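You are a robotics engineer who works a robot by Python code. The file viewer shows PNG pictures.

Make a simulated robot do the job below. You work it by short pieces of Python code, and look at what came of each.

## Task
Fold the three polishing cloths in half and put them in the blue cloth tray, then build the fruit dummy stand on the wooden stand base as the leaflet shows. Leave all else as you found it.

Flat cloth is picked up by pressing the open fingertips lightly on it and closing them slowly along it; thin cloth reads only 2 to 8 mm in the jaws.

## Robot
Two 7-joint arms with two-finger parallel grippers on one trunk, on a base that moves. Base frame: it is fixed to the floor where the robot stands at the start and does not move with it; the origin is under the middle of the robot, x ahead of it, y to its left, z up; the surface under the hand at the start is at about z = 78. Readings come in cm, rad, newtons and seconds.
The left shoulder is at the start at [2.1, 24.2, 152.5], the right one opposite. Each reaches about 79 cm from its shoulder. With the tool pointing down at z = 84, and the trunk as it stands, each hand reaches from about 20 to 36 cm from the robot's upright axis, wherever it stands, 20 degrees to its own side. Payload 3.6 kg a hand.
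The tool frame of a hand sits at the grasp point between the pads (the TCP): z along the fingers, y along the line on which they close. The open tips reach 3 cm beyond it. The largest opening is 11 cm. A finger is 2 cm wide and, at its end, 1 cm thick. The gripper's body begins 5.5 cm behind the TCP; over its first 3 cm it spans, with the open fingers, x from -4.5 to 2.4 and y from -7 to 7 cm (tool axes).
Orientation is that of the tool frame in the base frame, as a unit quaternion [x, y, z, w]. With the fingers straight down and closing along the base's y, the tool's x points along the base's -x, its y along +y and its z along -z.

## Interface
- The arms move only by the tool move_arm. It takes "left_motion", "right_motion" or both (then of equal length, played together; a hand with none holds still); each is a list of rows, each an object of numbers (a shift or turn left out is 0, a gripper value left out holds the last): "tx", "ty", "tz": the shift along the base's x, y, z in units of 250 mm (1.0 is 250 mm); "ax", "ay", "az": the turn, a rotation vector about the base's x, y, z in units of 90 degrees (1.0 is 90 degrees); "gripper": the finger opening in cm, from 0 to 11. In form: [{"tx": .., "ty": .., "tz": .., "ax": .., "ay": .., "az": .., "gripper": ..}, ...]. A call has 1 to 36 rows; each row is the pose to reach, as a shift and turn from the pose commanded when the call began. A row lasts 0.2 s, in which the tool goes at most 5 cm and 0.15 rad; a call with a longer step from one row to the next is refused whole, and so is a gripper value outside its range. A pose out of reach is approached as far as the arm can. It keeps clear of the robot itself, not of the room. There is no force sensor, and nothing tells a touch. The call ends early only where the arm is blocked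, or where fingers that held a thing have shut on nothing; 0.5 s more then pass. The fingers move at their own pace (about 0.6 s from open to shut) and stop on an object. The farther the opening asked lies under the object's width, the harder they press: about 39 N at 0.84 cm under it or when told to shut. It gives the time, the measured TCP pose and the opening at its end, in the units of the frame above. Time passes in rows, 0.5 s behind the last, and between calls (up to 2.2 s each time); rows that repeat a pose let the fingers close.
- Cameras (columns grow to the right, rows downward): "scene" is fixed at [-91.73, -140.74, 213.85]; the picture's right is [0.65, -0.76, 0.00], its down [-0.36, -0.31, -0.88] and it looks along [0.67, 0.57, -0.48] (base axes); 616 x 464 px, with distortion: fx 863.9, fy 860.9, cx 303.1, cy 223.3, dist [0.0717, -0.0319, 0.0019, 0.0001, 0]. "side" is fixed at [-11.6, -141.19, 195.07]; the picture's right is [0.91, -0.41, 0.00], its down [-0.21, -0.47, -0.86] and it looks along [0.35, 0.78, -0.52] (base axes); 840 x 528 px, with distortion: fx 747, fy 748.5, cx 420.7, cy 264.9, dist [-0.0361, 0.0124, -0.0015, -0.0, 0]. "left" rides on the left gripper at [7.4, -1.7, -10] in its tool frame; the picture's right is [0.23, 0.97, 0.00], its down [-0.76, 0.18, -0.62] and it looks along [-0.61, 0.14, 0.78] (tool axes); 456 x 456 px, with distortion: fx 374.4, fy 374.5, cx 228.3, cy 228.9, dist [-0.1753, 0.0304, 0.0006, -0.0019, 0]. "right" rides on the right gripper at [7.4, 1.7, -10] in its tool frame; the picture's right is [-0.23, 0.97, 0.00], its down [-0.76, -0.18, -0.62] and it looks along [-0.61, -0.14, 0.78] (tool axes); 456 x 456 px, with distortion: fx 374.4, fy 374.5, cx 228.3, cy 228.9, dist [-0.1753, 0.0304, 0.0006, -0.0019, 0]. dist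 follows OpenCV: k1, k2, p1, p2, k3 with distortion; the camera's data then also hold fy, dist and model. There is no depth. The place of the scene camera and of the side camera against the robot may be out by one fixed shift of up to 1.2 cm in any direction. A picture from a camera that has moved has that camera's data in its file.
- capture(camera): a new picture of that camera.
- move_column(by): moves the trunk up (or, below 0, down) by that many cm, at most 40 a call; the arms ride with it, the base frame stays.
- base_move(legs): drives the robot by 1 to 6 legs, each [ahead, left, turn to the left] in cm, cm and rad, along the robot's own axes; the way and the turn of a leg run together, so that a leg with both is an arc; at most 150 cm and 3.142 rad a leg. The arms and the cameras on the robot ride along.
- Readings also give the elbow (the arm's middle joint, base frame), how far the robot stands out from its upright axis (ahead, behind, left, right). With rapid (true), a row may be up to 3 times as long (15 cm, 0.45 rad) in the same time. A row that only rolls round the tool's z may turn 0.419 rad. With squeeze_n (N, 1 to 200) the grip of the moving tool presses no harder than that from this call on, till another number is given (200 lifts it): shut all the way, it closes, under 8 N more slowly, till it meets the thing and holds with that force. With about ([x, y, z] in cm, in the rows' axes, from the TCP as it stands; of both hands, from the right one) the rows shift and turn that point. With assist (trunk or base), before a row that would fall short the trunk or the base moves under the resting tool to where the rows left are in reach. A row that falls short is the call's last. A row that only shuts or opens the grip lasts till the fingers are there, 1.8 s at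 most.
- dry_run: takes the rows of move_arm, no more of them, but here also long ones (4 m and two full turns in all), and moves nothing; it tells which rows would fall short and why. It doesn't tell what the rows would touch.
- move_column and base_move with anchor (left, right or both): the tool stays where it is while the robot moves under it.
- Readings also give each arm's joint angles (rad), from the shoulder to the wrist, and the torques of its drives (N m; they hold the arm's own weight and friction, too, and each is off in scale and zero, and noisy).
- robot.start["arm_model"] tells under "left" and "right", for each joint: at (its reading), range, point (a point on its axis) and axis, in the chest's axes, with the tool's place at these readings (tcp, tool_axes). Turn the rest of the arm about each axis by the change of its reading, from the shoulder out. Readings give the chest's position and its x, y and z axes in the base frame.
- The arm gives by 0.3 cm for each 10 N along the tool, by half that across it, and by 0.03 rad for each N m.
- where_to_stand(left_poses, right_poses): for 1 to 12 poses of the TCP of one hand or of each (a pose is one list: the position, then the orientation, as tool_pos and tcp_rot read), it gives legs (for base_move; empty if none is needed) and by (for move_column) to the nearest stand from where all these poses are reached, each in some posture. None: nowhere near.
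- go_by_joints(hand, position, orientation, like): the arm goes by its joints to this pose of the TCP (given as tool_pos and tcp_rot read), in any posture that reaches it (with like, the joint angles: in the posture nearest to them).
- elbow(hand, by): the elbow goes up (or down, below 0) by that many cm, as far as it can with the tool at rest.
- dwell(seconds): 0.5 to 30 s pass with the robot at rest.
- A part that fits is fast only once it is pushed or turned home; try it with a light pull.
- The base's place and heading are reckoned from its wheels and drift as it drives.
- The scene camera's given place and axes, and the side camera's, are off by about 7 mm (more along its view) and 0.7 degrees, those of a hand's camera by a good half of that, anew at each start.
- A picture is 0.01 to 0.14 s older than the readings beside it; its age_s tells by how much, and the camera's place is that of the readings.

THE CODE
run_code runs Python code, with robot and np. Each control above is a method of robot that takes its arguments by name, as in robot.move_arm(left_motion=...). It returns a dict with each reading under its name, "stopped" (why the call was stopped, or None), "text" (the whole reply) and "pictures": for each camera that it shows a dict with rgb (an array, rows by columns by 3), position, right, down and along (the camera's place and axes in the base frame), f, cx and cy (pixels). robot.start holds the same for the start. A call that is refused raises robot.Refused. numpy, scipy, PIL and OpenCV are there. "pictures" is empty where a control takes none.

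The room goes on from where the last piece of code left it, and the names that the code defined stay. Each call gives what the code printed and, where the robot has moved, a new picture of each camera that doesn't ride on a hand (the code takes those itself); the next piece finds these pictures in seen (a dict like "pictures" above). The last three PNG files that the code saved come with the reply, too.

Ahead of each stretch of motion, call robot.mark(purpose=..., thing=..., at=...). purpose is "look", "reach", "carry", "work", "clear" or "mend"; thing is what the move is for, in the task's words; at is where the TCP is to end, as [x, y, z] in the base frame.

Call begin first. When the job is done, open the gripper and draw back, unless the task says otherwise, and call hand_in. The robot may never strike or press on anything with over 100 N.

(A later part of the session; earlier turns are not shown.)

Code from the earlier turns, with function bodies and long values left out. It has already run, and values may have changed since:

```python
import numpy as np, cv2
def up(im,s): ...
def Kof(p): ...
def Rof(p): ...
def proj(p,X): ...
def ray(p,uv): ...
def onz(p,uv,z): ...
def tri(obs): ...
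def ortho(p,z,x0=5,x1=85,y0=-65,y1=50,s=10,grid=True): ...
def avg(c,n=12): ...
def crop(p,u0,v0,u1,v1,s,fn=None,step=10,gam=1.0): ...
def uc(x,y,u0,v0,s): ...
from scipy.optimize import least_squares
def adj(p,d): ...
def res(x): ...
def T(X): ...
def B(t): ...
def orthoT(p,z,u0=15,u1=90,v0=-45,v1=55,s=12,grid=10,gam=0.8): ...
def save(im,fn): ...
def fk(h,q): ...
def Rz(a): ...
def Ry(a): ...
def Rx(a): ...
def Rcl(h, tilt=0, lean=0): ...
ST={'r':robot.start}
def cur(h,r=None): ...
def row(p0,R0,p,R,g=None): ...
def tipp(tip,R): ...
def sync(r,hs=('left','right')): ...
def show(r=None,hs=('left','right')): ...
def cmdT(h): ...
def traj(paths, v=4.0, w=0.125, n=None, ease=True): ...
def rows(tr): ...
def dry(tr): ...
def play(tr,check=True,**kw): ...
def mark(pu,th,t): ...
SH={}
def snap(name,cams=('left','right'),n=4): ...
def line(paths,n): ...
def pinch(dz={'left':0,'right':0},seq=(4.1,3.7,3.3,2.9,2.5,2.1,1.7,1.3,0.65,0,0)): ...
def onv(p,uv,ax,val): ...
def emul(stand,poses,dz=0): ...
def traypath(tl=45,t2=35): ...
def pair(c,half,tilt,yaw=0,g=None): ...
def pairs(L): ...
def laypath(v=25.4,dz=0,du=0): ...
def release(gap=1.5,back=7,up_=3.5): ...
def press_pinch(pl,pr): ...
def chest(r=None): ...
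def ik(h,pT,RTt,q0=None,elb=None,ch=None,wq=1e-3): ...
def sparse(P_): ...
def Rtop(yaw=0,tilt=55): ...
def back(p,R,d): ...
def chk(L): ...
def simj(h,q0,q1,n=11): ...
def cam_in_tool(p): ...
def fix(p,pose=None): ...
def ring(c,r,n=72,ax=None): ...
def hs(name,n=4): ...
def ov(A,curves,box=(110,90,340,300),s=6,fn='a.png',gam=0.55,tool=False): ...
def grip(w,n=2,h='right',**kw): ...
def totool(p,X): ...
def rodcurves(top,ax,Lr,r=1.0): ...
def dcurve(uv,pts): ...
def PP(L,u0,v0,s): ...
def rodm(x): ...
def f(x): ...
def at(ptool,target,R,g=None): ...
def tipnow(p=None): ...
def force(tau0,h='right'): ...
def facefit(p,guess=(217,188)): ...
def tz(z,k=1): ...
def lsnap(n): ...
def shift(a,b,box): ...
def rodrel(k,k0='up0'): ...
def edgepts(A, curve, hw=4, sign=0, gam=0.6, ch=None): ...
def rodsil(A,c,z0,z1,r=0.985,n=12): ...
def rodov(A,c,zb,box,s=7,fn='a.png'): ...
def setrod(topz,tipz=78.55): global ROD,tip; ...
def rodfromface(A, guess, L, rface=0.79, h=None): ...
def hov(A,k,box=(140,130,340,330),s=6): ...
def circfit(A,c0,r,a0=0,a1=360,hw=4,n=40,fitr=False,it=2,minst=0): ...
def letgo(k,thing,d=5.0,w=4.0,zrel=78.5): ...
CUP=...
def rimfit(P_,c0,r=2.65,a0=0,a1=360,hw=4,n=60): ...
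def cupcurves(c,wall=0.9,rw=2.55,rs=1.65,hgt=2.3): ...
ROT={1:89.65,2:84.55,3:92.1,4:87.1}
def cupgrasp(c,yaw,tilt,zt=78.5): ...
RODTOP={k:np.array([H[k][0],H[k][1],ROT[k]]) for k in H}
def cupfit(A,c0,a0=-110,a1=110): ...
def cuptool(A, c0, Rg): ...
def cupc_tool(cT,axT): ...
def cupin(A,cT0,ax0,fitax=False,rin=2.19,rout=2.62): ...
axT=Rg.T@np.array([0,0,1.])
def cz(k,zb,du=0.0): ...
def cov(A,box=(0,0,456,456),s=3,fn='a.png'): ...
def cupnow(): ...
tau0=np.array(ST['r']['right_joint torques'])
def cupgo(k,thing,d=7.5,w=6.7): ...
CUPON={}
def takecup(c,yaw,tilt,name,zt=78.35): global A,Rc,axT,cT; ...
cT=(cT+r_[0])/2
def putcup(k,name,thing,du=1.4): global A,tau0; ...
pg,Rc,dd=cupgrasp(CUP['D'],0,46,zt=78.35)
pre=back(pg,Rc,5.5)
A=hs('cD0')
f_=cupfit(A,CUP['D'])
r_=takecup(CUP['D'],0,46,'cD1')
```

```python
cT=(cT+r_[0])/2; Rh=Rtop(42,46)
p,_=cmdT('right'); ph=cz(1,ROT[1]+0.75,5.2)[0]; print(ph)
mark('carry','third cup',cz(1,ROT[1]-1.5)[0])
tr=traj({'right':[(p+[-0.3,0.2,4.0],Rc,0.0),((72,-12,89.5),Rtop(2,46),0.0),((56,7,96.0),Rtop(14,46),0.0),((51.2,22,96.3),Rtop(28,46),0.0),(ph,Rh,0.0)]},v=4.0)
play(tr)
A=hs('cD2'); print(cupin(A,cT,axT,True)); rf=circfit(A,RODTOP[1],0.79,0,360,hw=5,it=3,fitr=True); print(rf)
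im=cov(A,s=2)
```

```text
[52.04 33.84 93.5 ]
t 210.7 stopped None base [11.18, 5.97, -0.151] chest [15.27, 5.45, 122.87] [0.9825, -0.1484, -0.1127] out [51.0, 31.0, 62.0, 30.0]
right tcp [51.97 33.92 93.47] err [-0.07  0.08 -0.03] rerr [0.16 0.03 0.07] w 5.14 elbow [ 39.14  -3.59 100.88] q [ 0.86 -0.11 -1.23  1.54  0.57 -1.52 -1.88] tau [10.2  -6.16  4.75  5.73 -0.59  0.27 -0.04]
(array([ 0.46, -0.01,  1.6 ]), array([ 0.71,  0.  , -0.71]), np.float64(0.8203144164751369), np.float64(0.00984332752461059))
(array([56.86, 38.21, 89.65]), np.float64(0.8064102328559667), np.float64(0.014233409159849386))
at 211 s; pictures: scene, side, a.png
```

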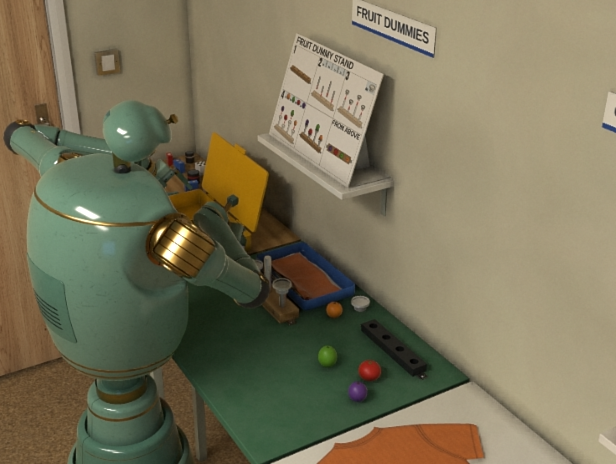

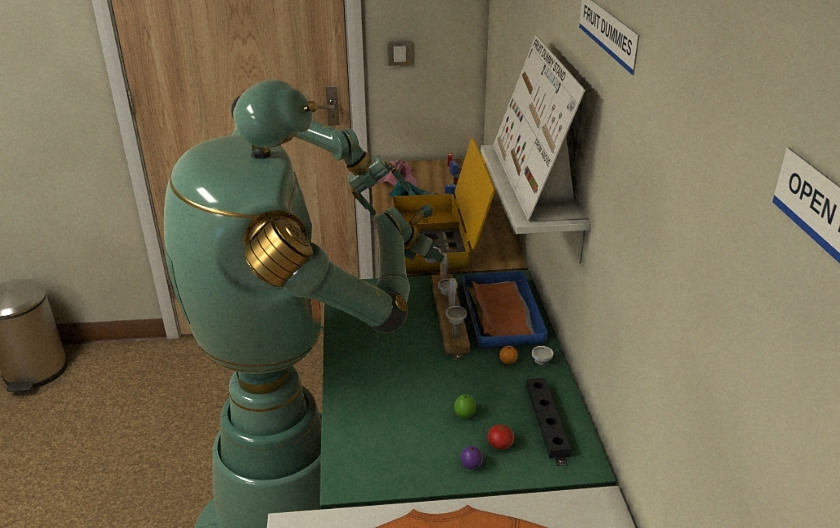

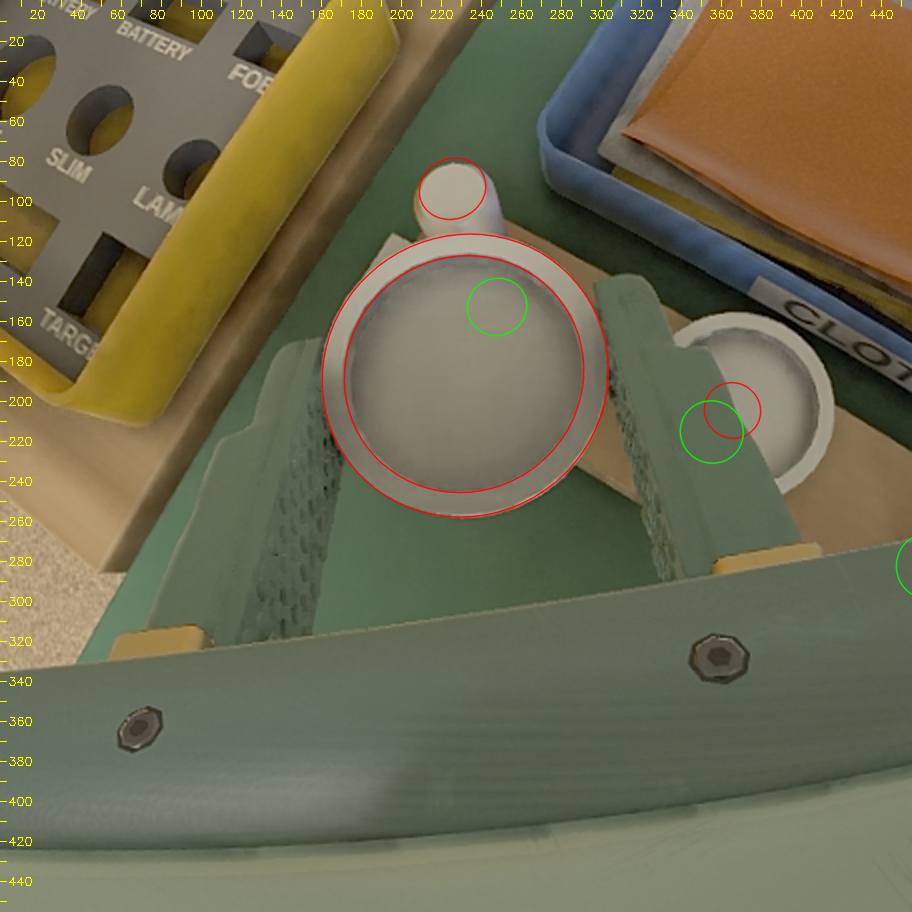

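```python
RODTOP[1]=np.array([56.91,38.22,89.65]); cT=np.array([0.45,-0.01,1.60]); putcup(1,'cD3','third cup')
SL=snap('cD3L',('left',)); save(crop(SL['left'],170,180,310,320,6,gam=0.7),'b.png')
```

```text
t 213.4 stopped None base [11.18, 5.97, -0.151] chest [15.28, 5.45, 122.87] [0.9825, -0.1484, -0.1128] out [56.0, 31.0, 62.0, 30.0]
right tcp [55.75 37.3  91.3 ] err [-0.07  0.06  0.01] rerr [0.25 0.08 0.11] w 5.14 elbow [ 39.82  -0.27 103.31] q [ 0.95 -0.21 -1.26  1.22  0.53 -1.28 -1.97] tau [11.88 -7.25  4.21  4.94 -0.6   0.31 -0.03]
[56.83 38.29 88.22] [56.91 38.22 89.65]
(array([ 0.46, -0.01,  1.6 ]), array([ 0.71,  0.  , -0.71]), np.float64(0.8761953064887587), np.float64(0.008259470489031528))
t 214.2 stopped None base [11.18, 5.97, -0.151] chest [15.2, 5.41, 122.87] [0.9826, -0.1485, -0.112] out [56.0, 31.0, 62.0, 30.0]
right tcp [55.76 37.33 91.16] err [-0.07  0.1   0.37] rerr [ 0.36 -0.22 -0.06] w 5.14 elbow [ 39.69  -0.2  103.31] q [ 0.95 -0.21 -1.26  1.21  0.53 -1.26 -1.97] tau [ 8.63 -5.49  2.64  3.07  0.25  0.03  0.07]
[56.85 38.32 88.08] [-0.85 -0.39 -6.58]
(array([ 0.46, -0.01,  1.59]), array([ 0.71,  0.  , -0.71]), np.float64(0.7503152981900579), np.float64(0.00808902905202702))
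at 214 s; pictures: scene, side, a.png, b.png
```

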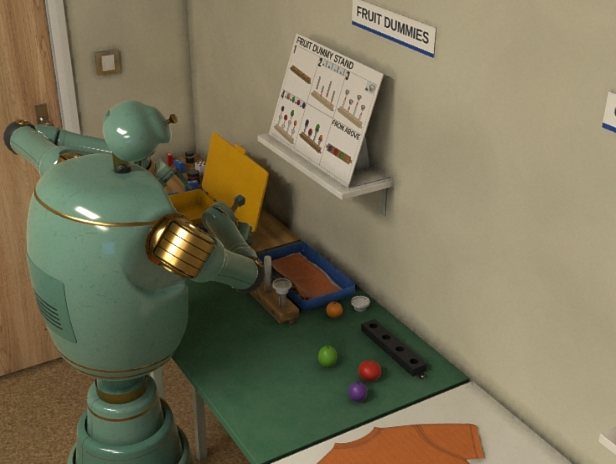

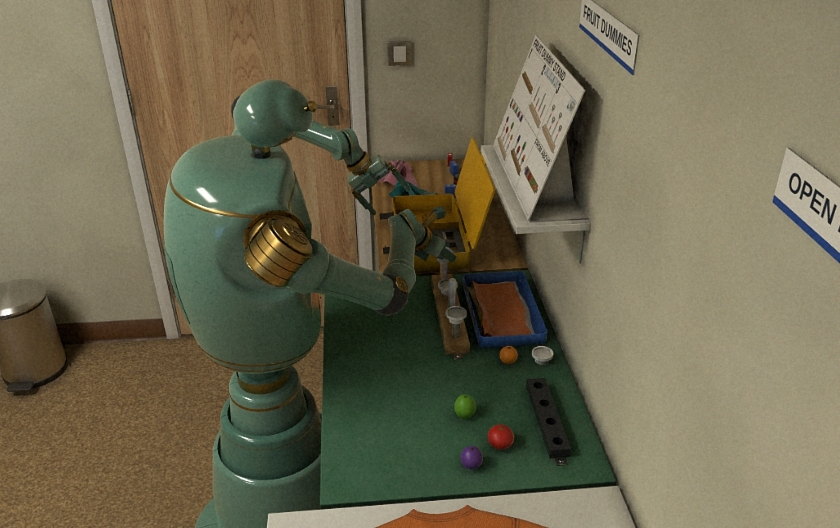

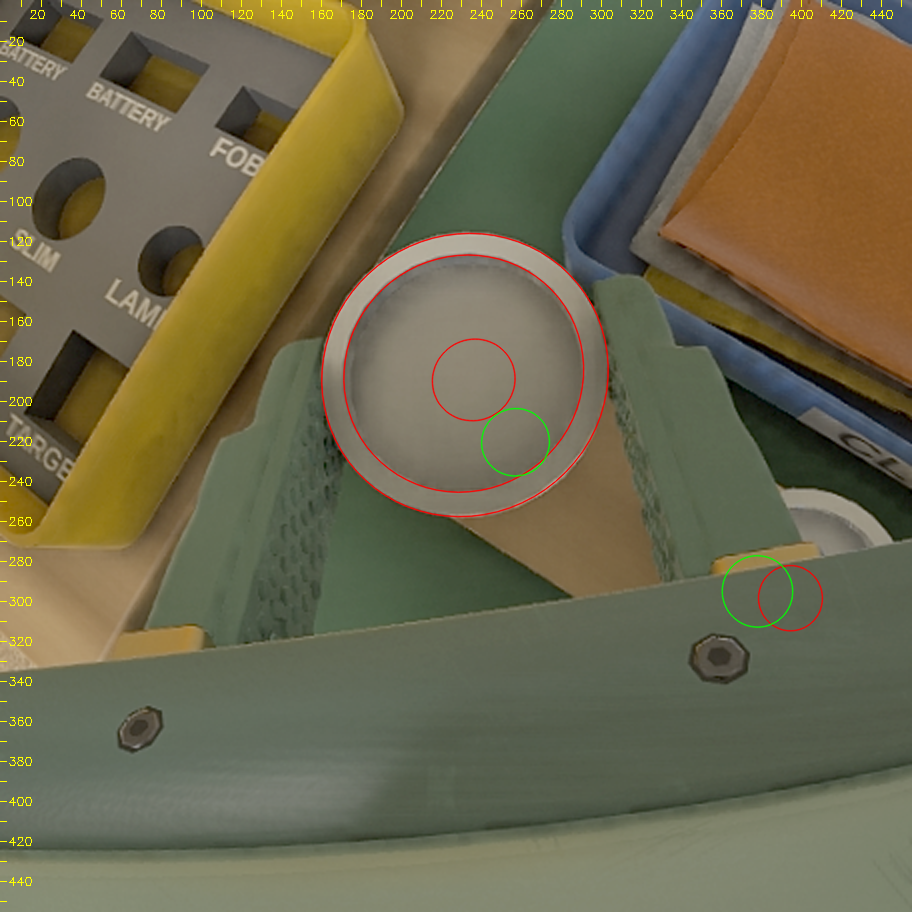

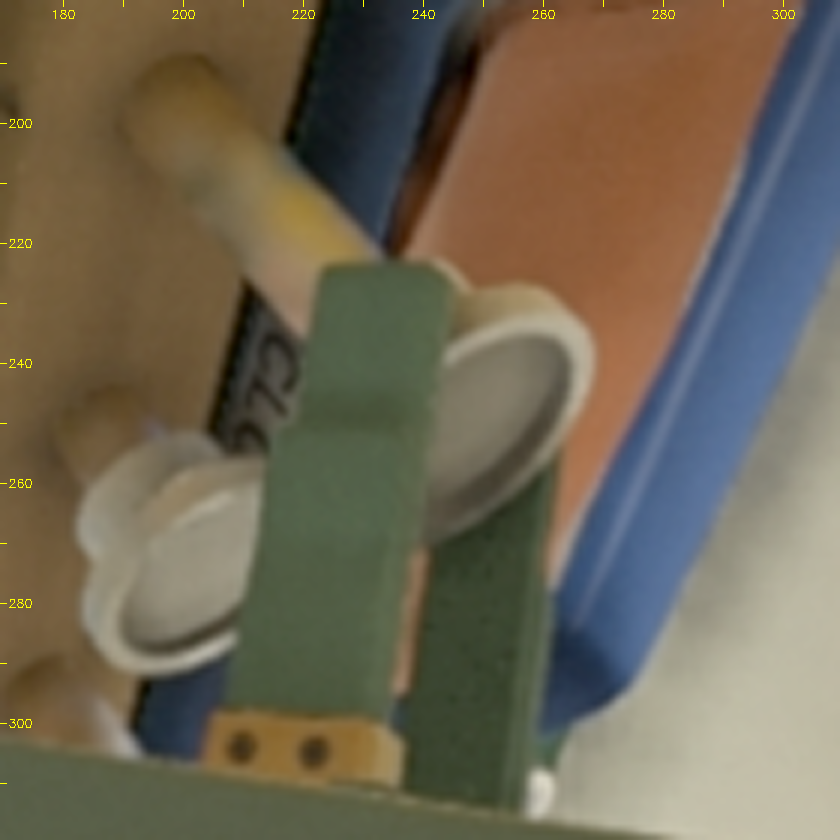

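```python
cupgo(1,'third cup',d=6.5)
A=hs('cDdone'); f_=cupfit(A,RODTOP[1]+[0,0,0.73],-70,150); print(f_); CUPON[1]=f_[0]
ov(A,cupcurves(f_[0])[:2],box=(0,0,456,456),s=2,fn='b.png')
pg,Rc,dd=cupgrasp(CUP['C'],0,33,zt=78.35); pre=back(pg,Rc,5.5)
mark('reach','last cup',pg)
play(traj({'right':[((53,23,97.3),Rtop(28,43),6.7),((62,9.5,95.5),Rtop(11,37),6.7),((70,5.2,89.8),Rtop(2,34),6.6),(pre,Rc,6.6)]},v=4.5))
A=hs('cC0'); f_=cupfit(A,CUP['C']); print(f_)
im=ov(A,cupcurves(f_[0])[:2]+[(np.array([[u_,11,81.4] for u_ in np.linspace(68,80,10)]),(255,255,0))],box=(0,0,456,456),s=2)
```

```text
t 216.4 stopped None base [11.18, 5.97, -0.151] chest [15.29, 5.44, 122.9] [0.9825, -0.1484, -0.1129] out [52.0, 31.0, 62.0, 30.0]
right tcp [52.33 34.17 95.68] err [-0.02  0.06 -0.02] rerr [-0.09  0.05 -0.03] w 6.73 elbow [ 39.77  -2.93 101.71] q [ 0.9  -0.13 -1.2   1.55  0.62 -1.58 -1.88] tau [10.37 -6.88  4.32  5.41 -0.57  0.1   0.06]
(array([56.84, 38.34, 90.38]), np.float64(2.615394649988383), np.float64(0.005755297958597749))
t 219.1 stopped None base [11.18, 5.97, -0.151] chest [15.3, 5.44, 122.95] [0.9825, -0.1485, -0.1126] out [66.0, 31.0, 62.0, 37.0]
right tcp [73.38  4.74 86.04] err [-0.02  0.04  0.02] rerr [ 0.02  0.25 -0.04] w 6.73 elbow [ 41.75 -14.93 101.42] q [ 0.85  0.24 -0.8   1.26  0.68 -1.52 -1.85] tau [13.53  0.11  3.84  5.99 -0.54  0.18  0.  ]
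(array([77.48,  4.64, 80.3 ]), np.float64(2.6180558004521526), np.float64(0.00477686099434127))
at 219 s; pictures: scene, side, b.png, a.png
```

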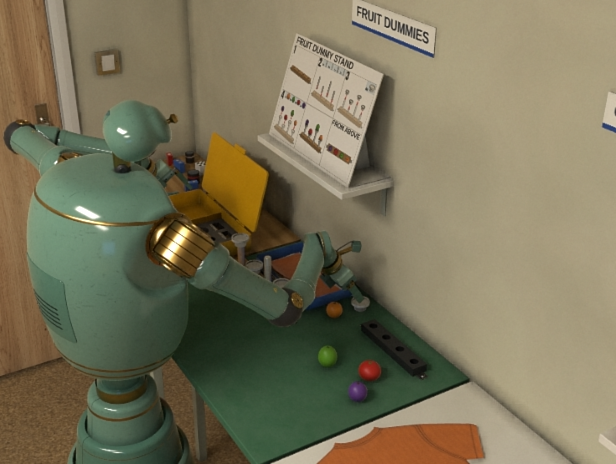

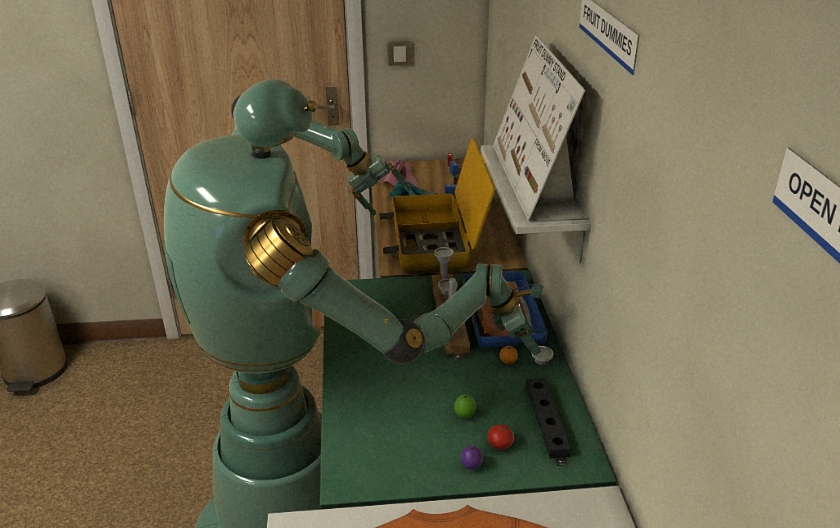

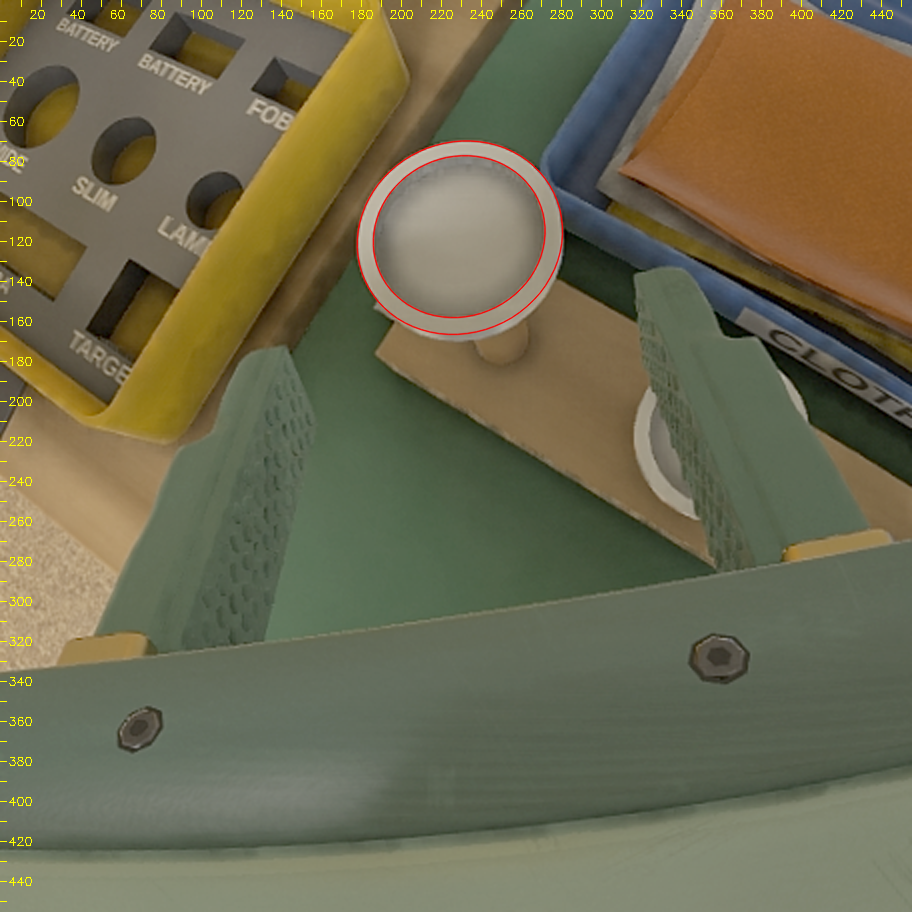

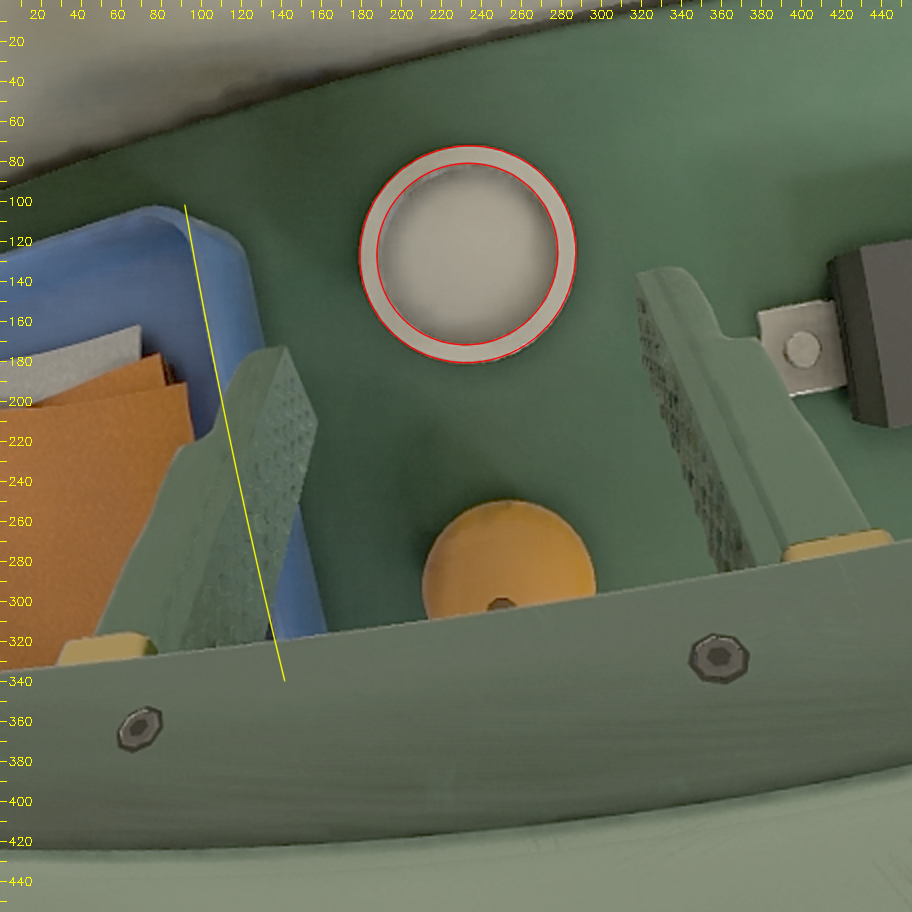

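```python
CUP['C']=f_[0]; r_=takecup(CUP['C'],0,33,'cC1')
```

```text
t 220.3 stopped None base [11.18, 5.97, -0.151] chest [15.27, 5.45, 122.92] [0.9825, -0.1485, -0.1123] out [69.0, 31.0, 62.0, 35.0]
right tcp [76.32  4.7  81.42] err [-0.1   0.06  0.01] rerr [0.13 0.05 0.11] w 6.73 elbow [ 43.03 -12.19 102.7 ] q [ 0.93  0.17 -0.86  0.92  0.6  -1.22 -1.98] tau [14.63 -0.25  3.29  5.1  -0.52  0.23  0.05]
t 221.9 stopped None base [11.18, 5.97, -0.151] chest [15.27, 5.44, 122.92] [0.9825, -0.1484, -0.1123] out [69.0, 31.0, 62.0, 35.0]
right tcp [76.33  4.7  81.41] err [-0.08  0.06 -0.  ] rerr [0.   0.14 0.07] w 5.14 elbow [ 42.99 -12.09 102.71] q [ 0.93  0.17 -0.86  0.91  0.61 -1.22 -1.98] tau [15.14 -1.17  3.23  4.94 -0.45  0.28 -0.04]
[0.36 0.   1.56]
(array([ 0.34, -0.03,  1.38]), array([ 0.54, -0.  , -0.84]), np.float64(0.0), np.float64(0.006472887771669544)) (array([ 0.33, -0.03,  1.38]), array([ 0.54, -0.  , -0.84]), np.float64(0.29815680191296706), np.float64(0.006254815946048264))
at 222 s; pictures: scene, side, a.png
```

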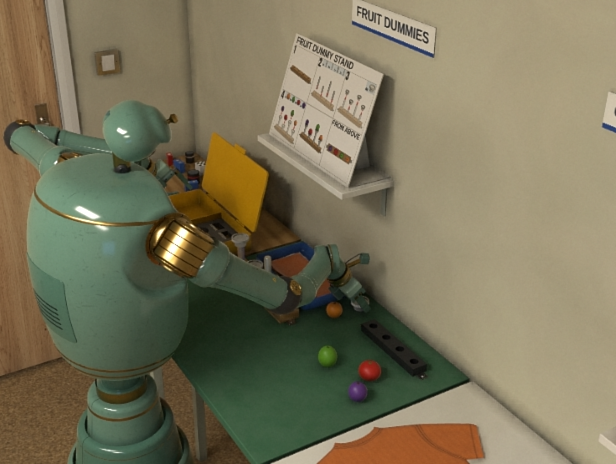

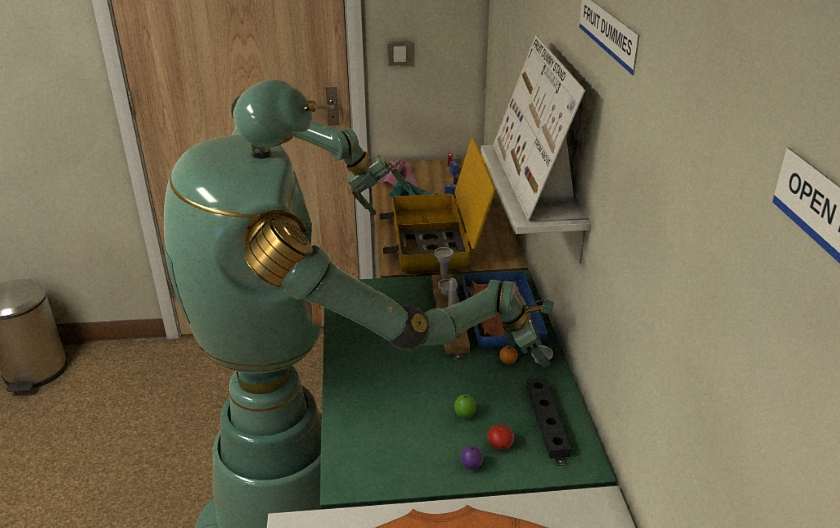

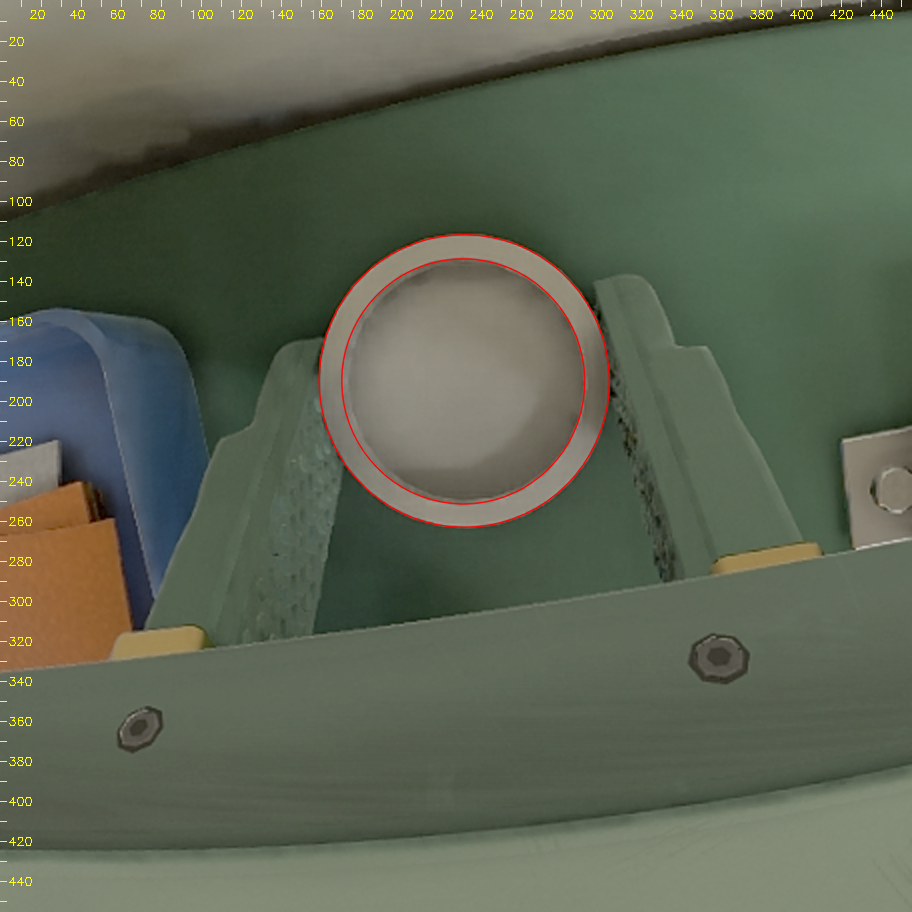

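```python
cT=np.array([0.33,-0.03,1.42]); Rh=Rtop(6,33); RODTOP[3]=np.array([57.05,21.55,92.1])
p,_=cmdT('right'); ph=cz(3,ROT[3]+0.75,-4.1)[0]; print(ph)
mark('carry','last cup',cz(3,ROT[3]-1.5)[0])
tr=traj({'right':[(p+[-0.3,0.0,4.5],Rc,0.0),((71,9,92.5),Rtop(2,33),0.0),((64.5,17.5,96.3),Rtop(5,33),0.0),(ph,Rh,0.0)]},v=3.8)
play(tr)
A=hs('cC2'); print(cupin(A,cT,axT,True)); rf=circfit(A,RODTOP[3],0.79,0,360,hw=4,it=3,fitr=True); print(rf)
im=cov(A,(100,100,400,340),s=4)
```

```text
[60.09 21.84 96.16]
t 224.6 stopped None base [11.18, 5.97, -0.151] chest [15.28, 5.45, 122.92] [0.9825, -0.1484, -0.1124] out [56.0, 31.0, 62.0, 30.0]
right tcp [60.02 21.9  96.19] err [-0.06  0.06  0.03] rerr [ 0.11 -0.2  -0.36] w 5.14 elbow [ 38.79  -3.48 100.71] q [ 0.82 -0.13 -0.86  1.54  0.75 -2.18 -1.45] tau [11.93 -5.15  3.23  5.71 -0.45 -0.02 -0.02]
(array([ 0.34, -0.04,  1.4 ]), array([ 0.57, -0.  , -0.82]), np.float64(-1.7588861661247674), np.float64(0.00747302424959484))
(array([57.  , 21.58, 92.1 ]), np.float64(0.8591637255137134), np.float64(0.020403412913895747))
at 225 s; pictures: scene, side, a.png
```

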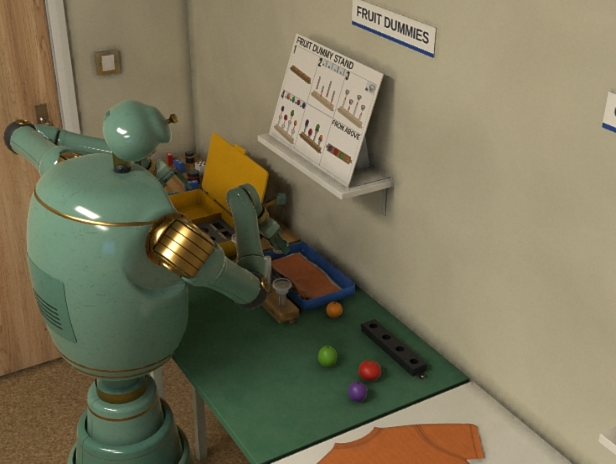

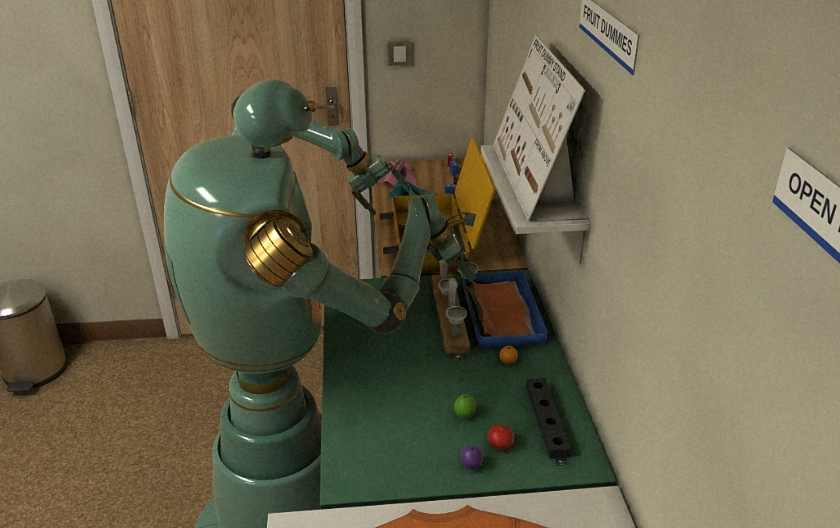

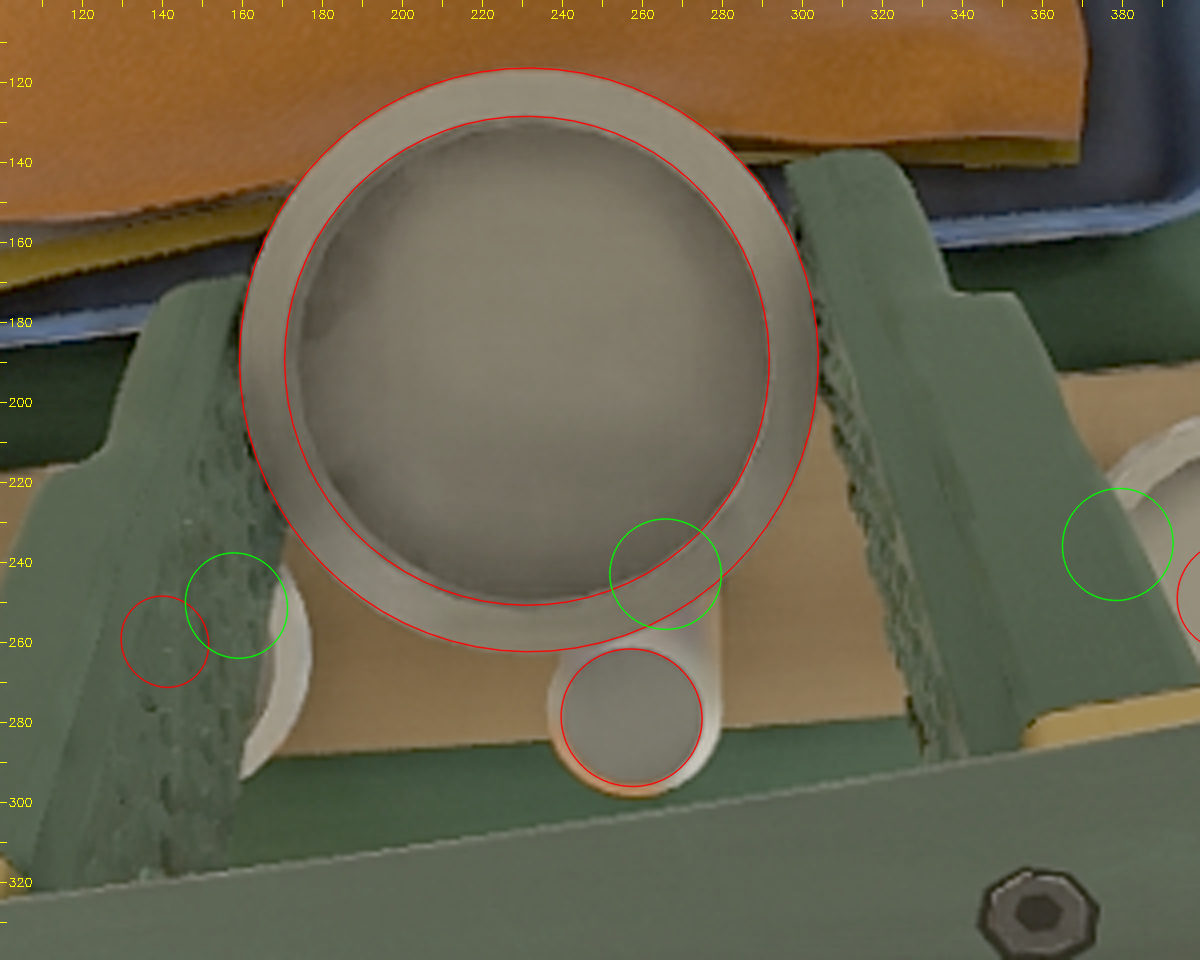

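```python
RODTOP[3]=np.array([57.05,21.51,92.1]); putcup(3,'cC3','last cup',du=-1.2)
```

```text
t 227.1 stopped None base [11.18, 5.97, -0.151] chest [15.27, 5.46, 122.92] [0.9825, -0.1484, -0.1123] out [52.0, 31.0, 62.0, 30.0]
right tcp [55.96 21.43 93.93] err [-0.05  0.06 -0.03] rerr [-0.12  0.01 -0.16] w 5.14 elbow [36.23 -4.38 98.29] q [ 0.7  -0.11 -0.91  1.65  0.72 -2.24 -1.38] tau [10.85 -6.61  3.04  5.54 -0.45 -0.19  0.02]
[57.   21.56 90.62] [57.05 21.51 92.1 ]
(array([ 0.34, -0.04,  1.4 ]), array([ 0.56, -0.  , -0.83]), np.float64(-1.3709462060704098), np.float64(0.007336240586956588))
t 228.0 stopped None base [11.18, 5.97, -0.151] chest [15.18, 5.44, 122.93] [0.9826, -0.1485, -0.1114] out [52.0, 31.0, 62.0, 30.0]
right tcp [55.96 21.53 93.87] err [-0.05  0.16  0.41] rerr [-0.04 -0.35 -0.17] w 5.13 elbow [36.29 -4.44 98.3 ] q [ 0.71 -0.11 -0.92  1.65  0.71 -2.23 -1.38] tau [ 6.53 -4.56  1.65  2.65  0.42  0.07  0.04]
[57.   21.67 90.57] [-0.49  0.38 -9.96]
(array([ 0.34, -0.03,  1.4 ]), array([ 0.56, -0.  , -0.83]), np.float64(-1.3608487670542952), np.float64(0.007360159741446548))
at 228 s; pictures: scene, side, a.png
```

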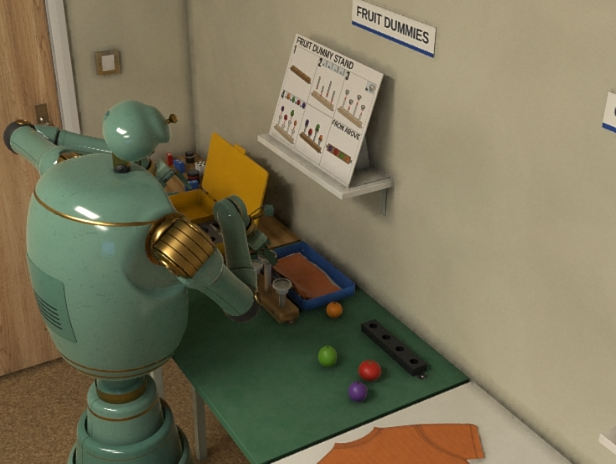

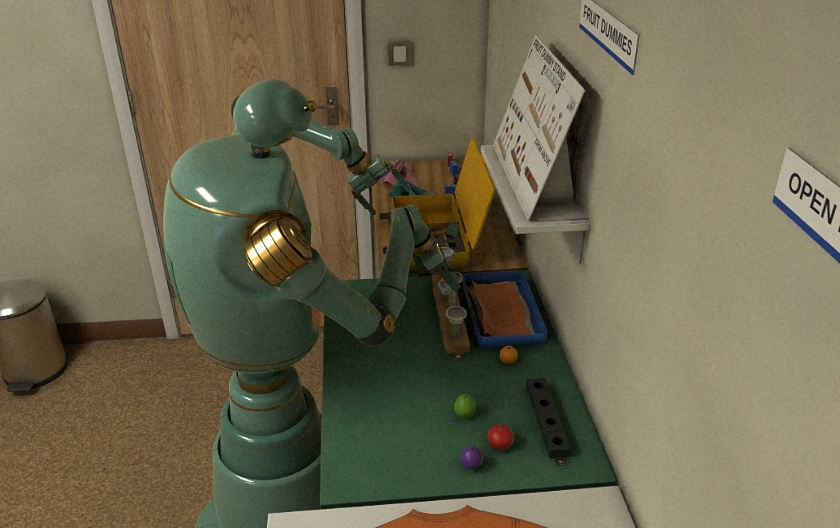

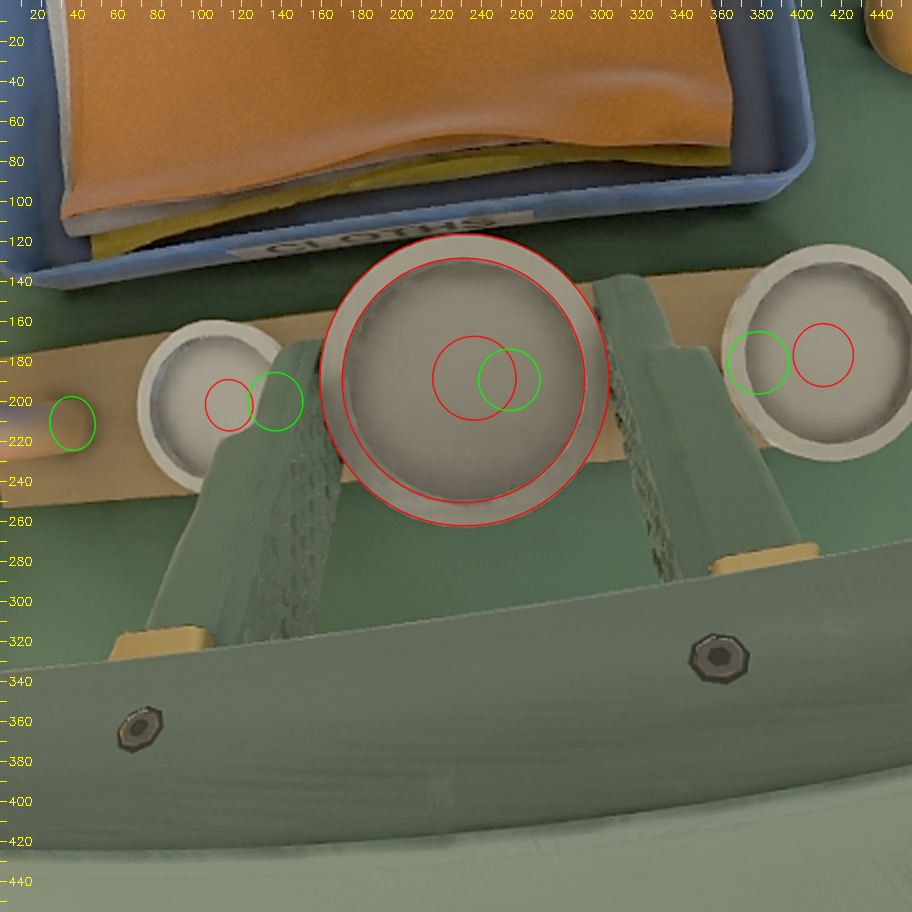

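```python
def ellsil(P_,c,a,h,n=72):
    cam=T(P_['position']); Sx=np.array([a,a,h]); q=(cam-c)/Sx; d=np.linalg.norm(q); w=q/d
    e1=np.cross(w,[0,1.,0.01]); e1/=np.linalg.norm(e1); e2=np.cross(w,e1); an=np.linspace(0,2*np.pi,n)
    return np.array(c)+Sx*(w/d+np.sqrt(1-1/d**2)*(np.outer(np.cos(an),e1)+np.outer(np.sin(an),e2)))
def elldist(P_,uv,c,a,h):
    Sx=np.array([a,a,h]); q=(T(P_['position'])-c)/Sx; d=T(ray(P_,uv))/Sx; d/=np.linalg.norm(d,axis=1)[:,None]
    return (np.linalg.norm(q-d*(d@q)[:,None],axis=1)-1)*a
FR={'purple':[54.6,-27.7,80.15,2.15,2.5],'red':[61.75,-22.5,80.2,2.6,2.4],'green':[55.5,-12.5,80.4,2.3,2.9],'orange':[69.0,5.5,79.9,2.05,2.05]}
FX=snap('fr',('side','scene'),n=12)
VIEWS={'side':FX['side'],'scene':FX['scene']}
for nm in ['a0','r1a','r1c','r2a','r3a','cA0','cA1','cA2','cB0','cC0','h4done','cD0']: VIEWS[nm]=fix(SH[nm]['right'])
def sheet(fn='fr.png'):
    ims=[]
    for k,x in FR.items():
        for nm,P_ in VIEWS.items():
            X=B(np.array(x[:3])); d=X-P_['position']
            if d@P_['along']/np.linalg.norm(d)<0.75: continue
            uv=proj(P_,X)[0]; hh,ww=P_['rgb'].shape[:2]
            if not(0<uv[0]<ww and 0<uv[1]<(hh if nm in('side','scene') else 310)): continue
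            hw=int(P_['f']*3.8/np.linalg.norm(d)); x0,y0=int(uv[0])-hw,int(uv[1])-hw; pad=np.pad(P_['rgb'],((200,200),(200,200),(0,0))); s=330/(2*hw)
            im=cv2.resize(pad[y0+200:y0+200+2*hw,x0+200:x0+200+2*hw],(330,330),interpolation=cv2.INTER_CUBIC); im=((im/255.)**0.7*255).astype(np.uint8)
            q=(proj(P_,B(ellsil(P_,np.array(x[:3]),x[3],x[4])))-[x0,y0]+0.5)*s-0.5; cv2.polylines(im,[np.round(q*8).astype(np.int32)],False,(255,255,255),1,cv2.LINE_AA,3)
            q=(proj(P_,B(np.array(x[:3])+[0,0,x[4]]))[0]-[x0,y0]+0.5)*s-0.5; cv2.circle(im,(int(q[0]),int(q[1])),2,(255,255,255),-1)
            cv2.putText(im,nm,(5,20),0,0.6,(255,255,0),2); ims.append(im)
    while len(ims)%5: ims.append(ims[0]*0)
    save(np.vstack([np.hstack(ims[i:i+5]) for i in range(0,len(ims),5)]),fn)
sheet()
```

```text
at 228 s; pictures: fr.png
```

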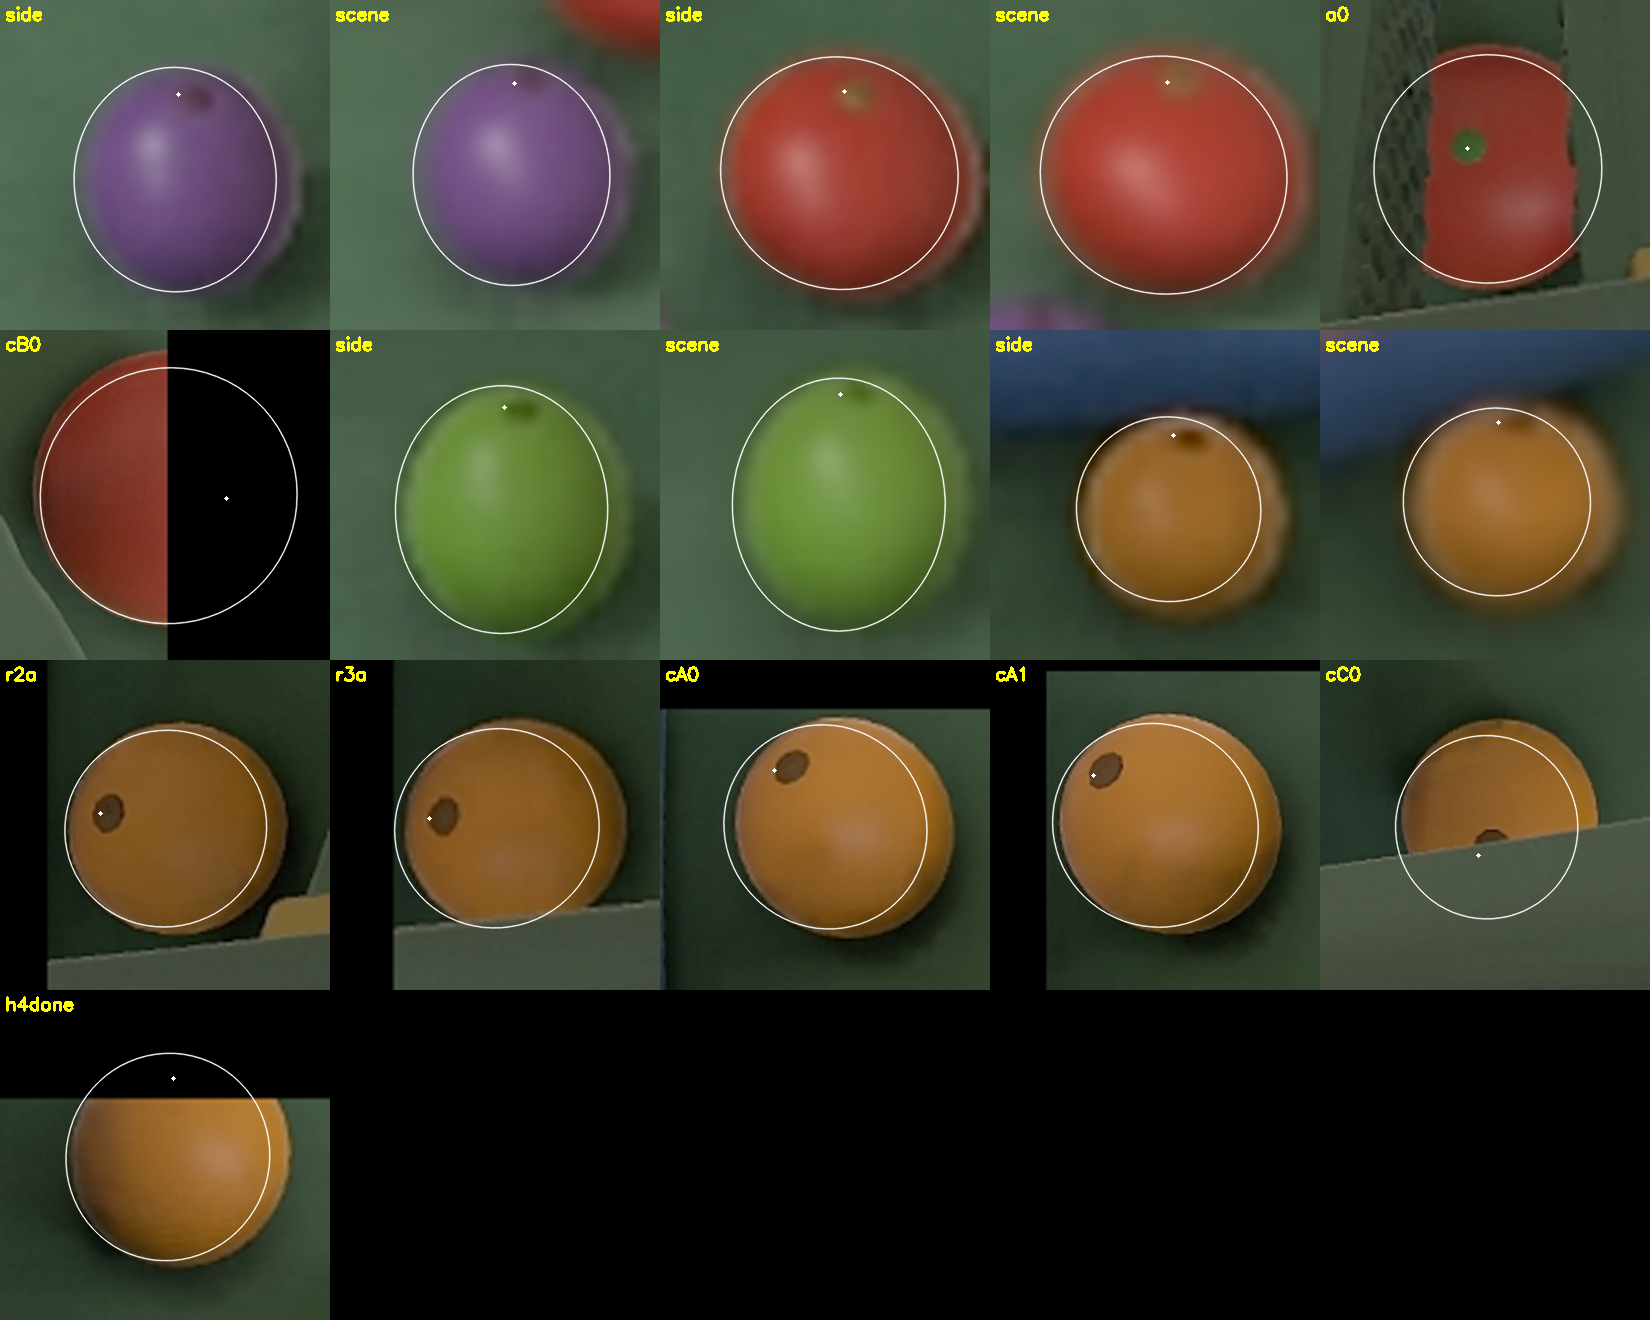

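```python
def chroma(P_):
    g=P_['rgb'].astype(float)+8; Q=dict(P_); Q['rgb']=255*g/g.sum(2,keepdims=True); return Q
def ellfit(views,x0,free=(0,1,2,3,4),hws=(9,4,2),mask=None):
    x=np.array(x0,float); free=list(free)
    for hw in hws:
        E=[]
        for P_ in views:
            uv=proj(P_,B(ellsil(P_,x[:3],x[3],x[4]))); hh,ww=P_['rgb'].shape[:2]
            e,st=edgepts(chroma(P_),uv,hw if ww==456 else min(hw,3),gam=1.0)
            k=(e[:,0]>3)&(e[:,0]<ww-4)&(e[:,1]>3)&(st>0.35*np.percentile(st,75))
            if ww==456: k&=e[:,1]<330-0.14*e[:,0]-4
            if mask is not None: k&=mask(e)
            E.append(e[k])
        def f(y):
            z=x.copy(); z[free]=y; return np.concatenate([elldist(P_,e,z[:3],z[3],z[4]) for P_,e in zip(views,E)])
        s=least_squares(f,x[free],loss='soft_l1',f_scale=0.03); x[free]=s.x
    return x,round(float(np.median(np.abs(s.fun))),3)
xo,e=ellfit([VIEWS[n] for n in ('r2a','r3a','cA0','cA1','cC0','h4done')],[69.1,5.2,79.9,2.2,2.2]); print('orange hand',xo,e)
fixd={}
for k in FR:
    x0=np.array(FR[k])+[0.35,-0.1,0,0.1,0]; fixd[k],e=ellfit([VIEWS['side'],VIEWS['scene']],x0); print(k,fixd[k],e)
xr,e=ellfit([VIEWS['cB0'],VIEWS['a0']],[61.85,-22.55,80.2,2.75,2.45],free=(0,1,3),hws=(5,3,2)); print('red hand',xr,e)
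```

```text
orange hand [69.04  5.22 79.76  2.28  2.2 ] 0.043
purple [ 54.94 -27.79  80.16   2.32   2.42] 0.032
red [ 61.95 -22.55  80.23   2.64   2.51] 0.02
green [ 55.61 -12.6   80.54   2.34   3.03] 0.055
orange [69.33  5.37 79.8   2.56  2.35] 0.041
red hand [ 61.98 -22.41  80.2    2.66   2.45] 0.058
at 228 s; pictures: none, as the robot has not moved
```

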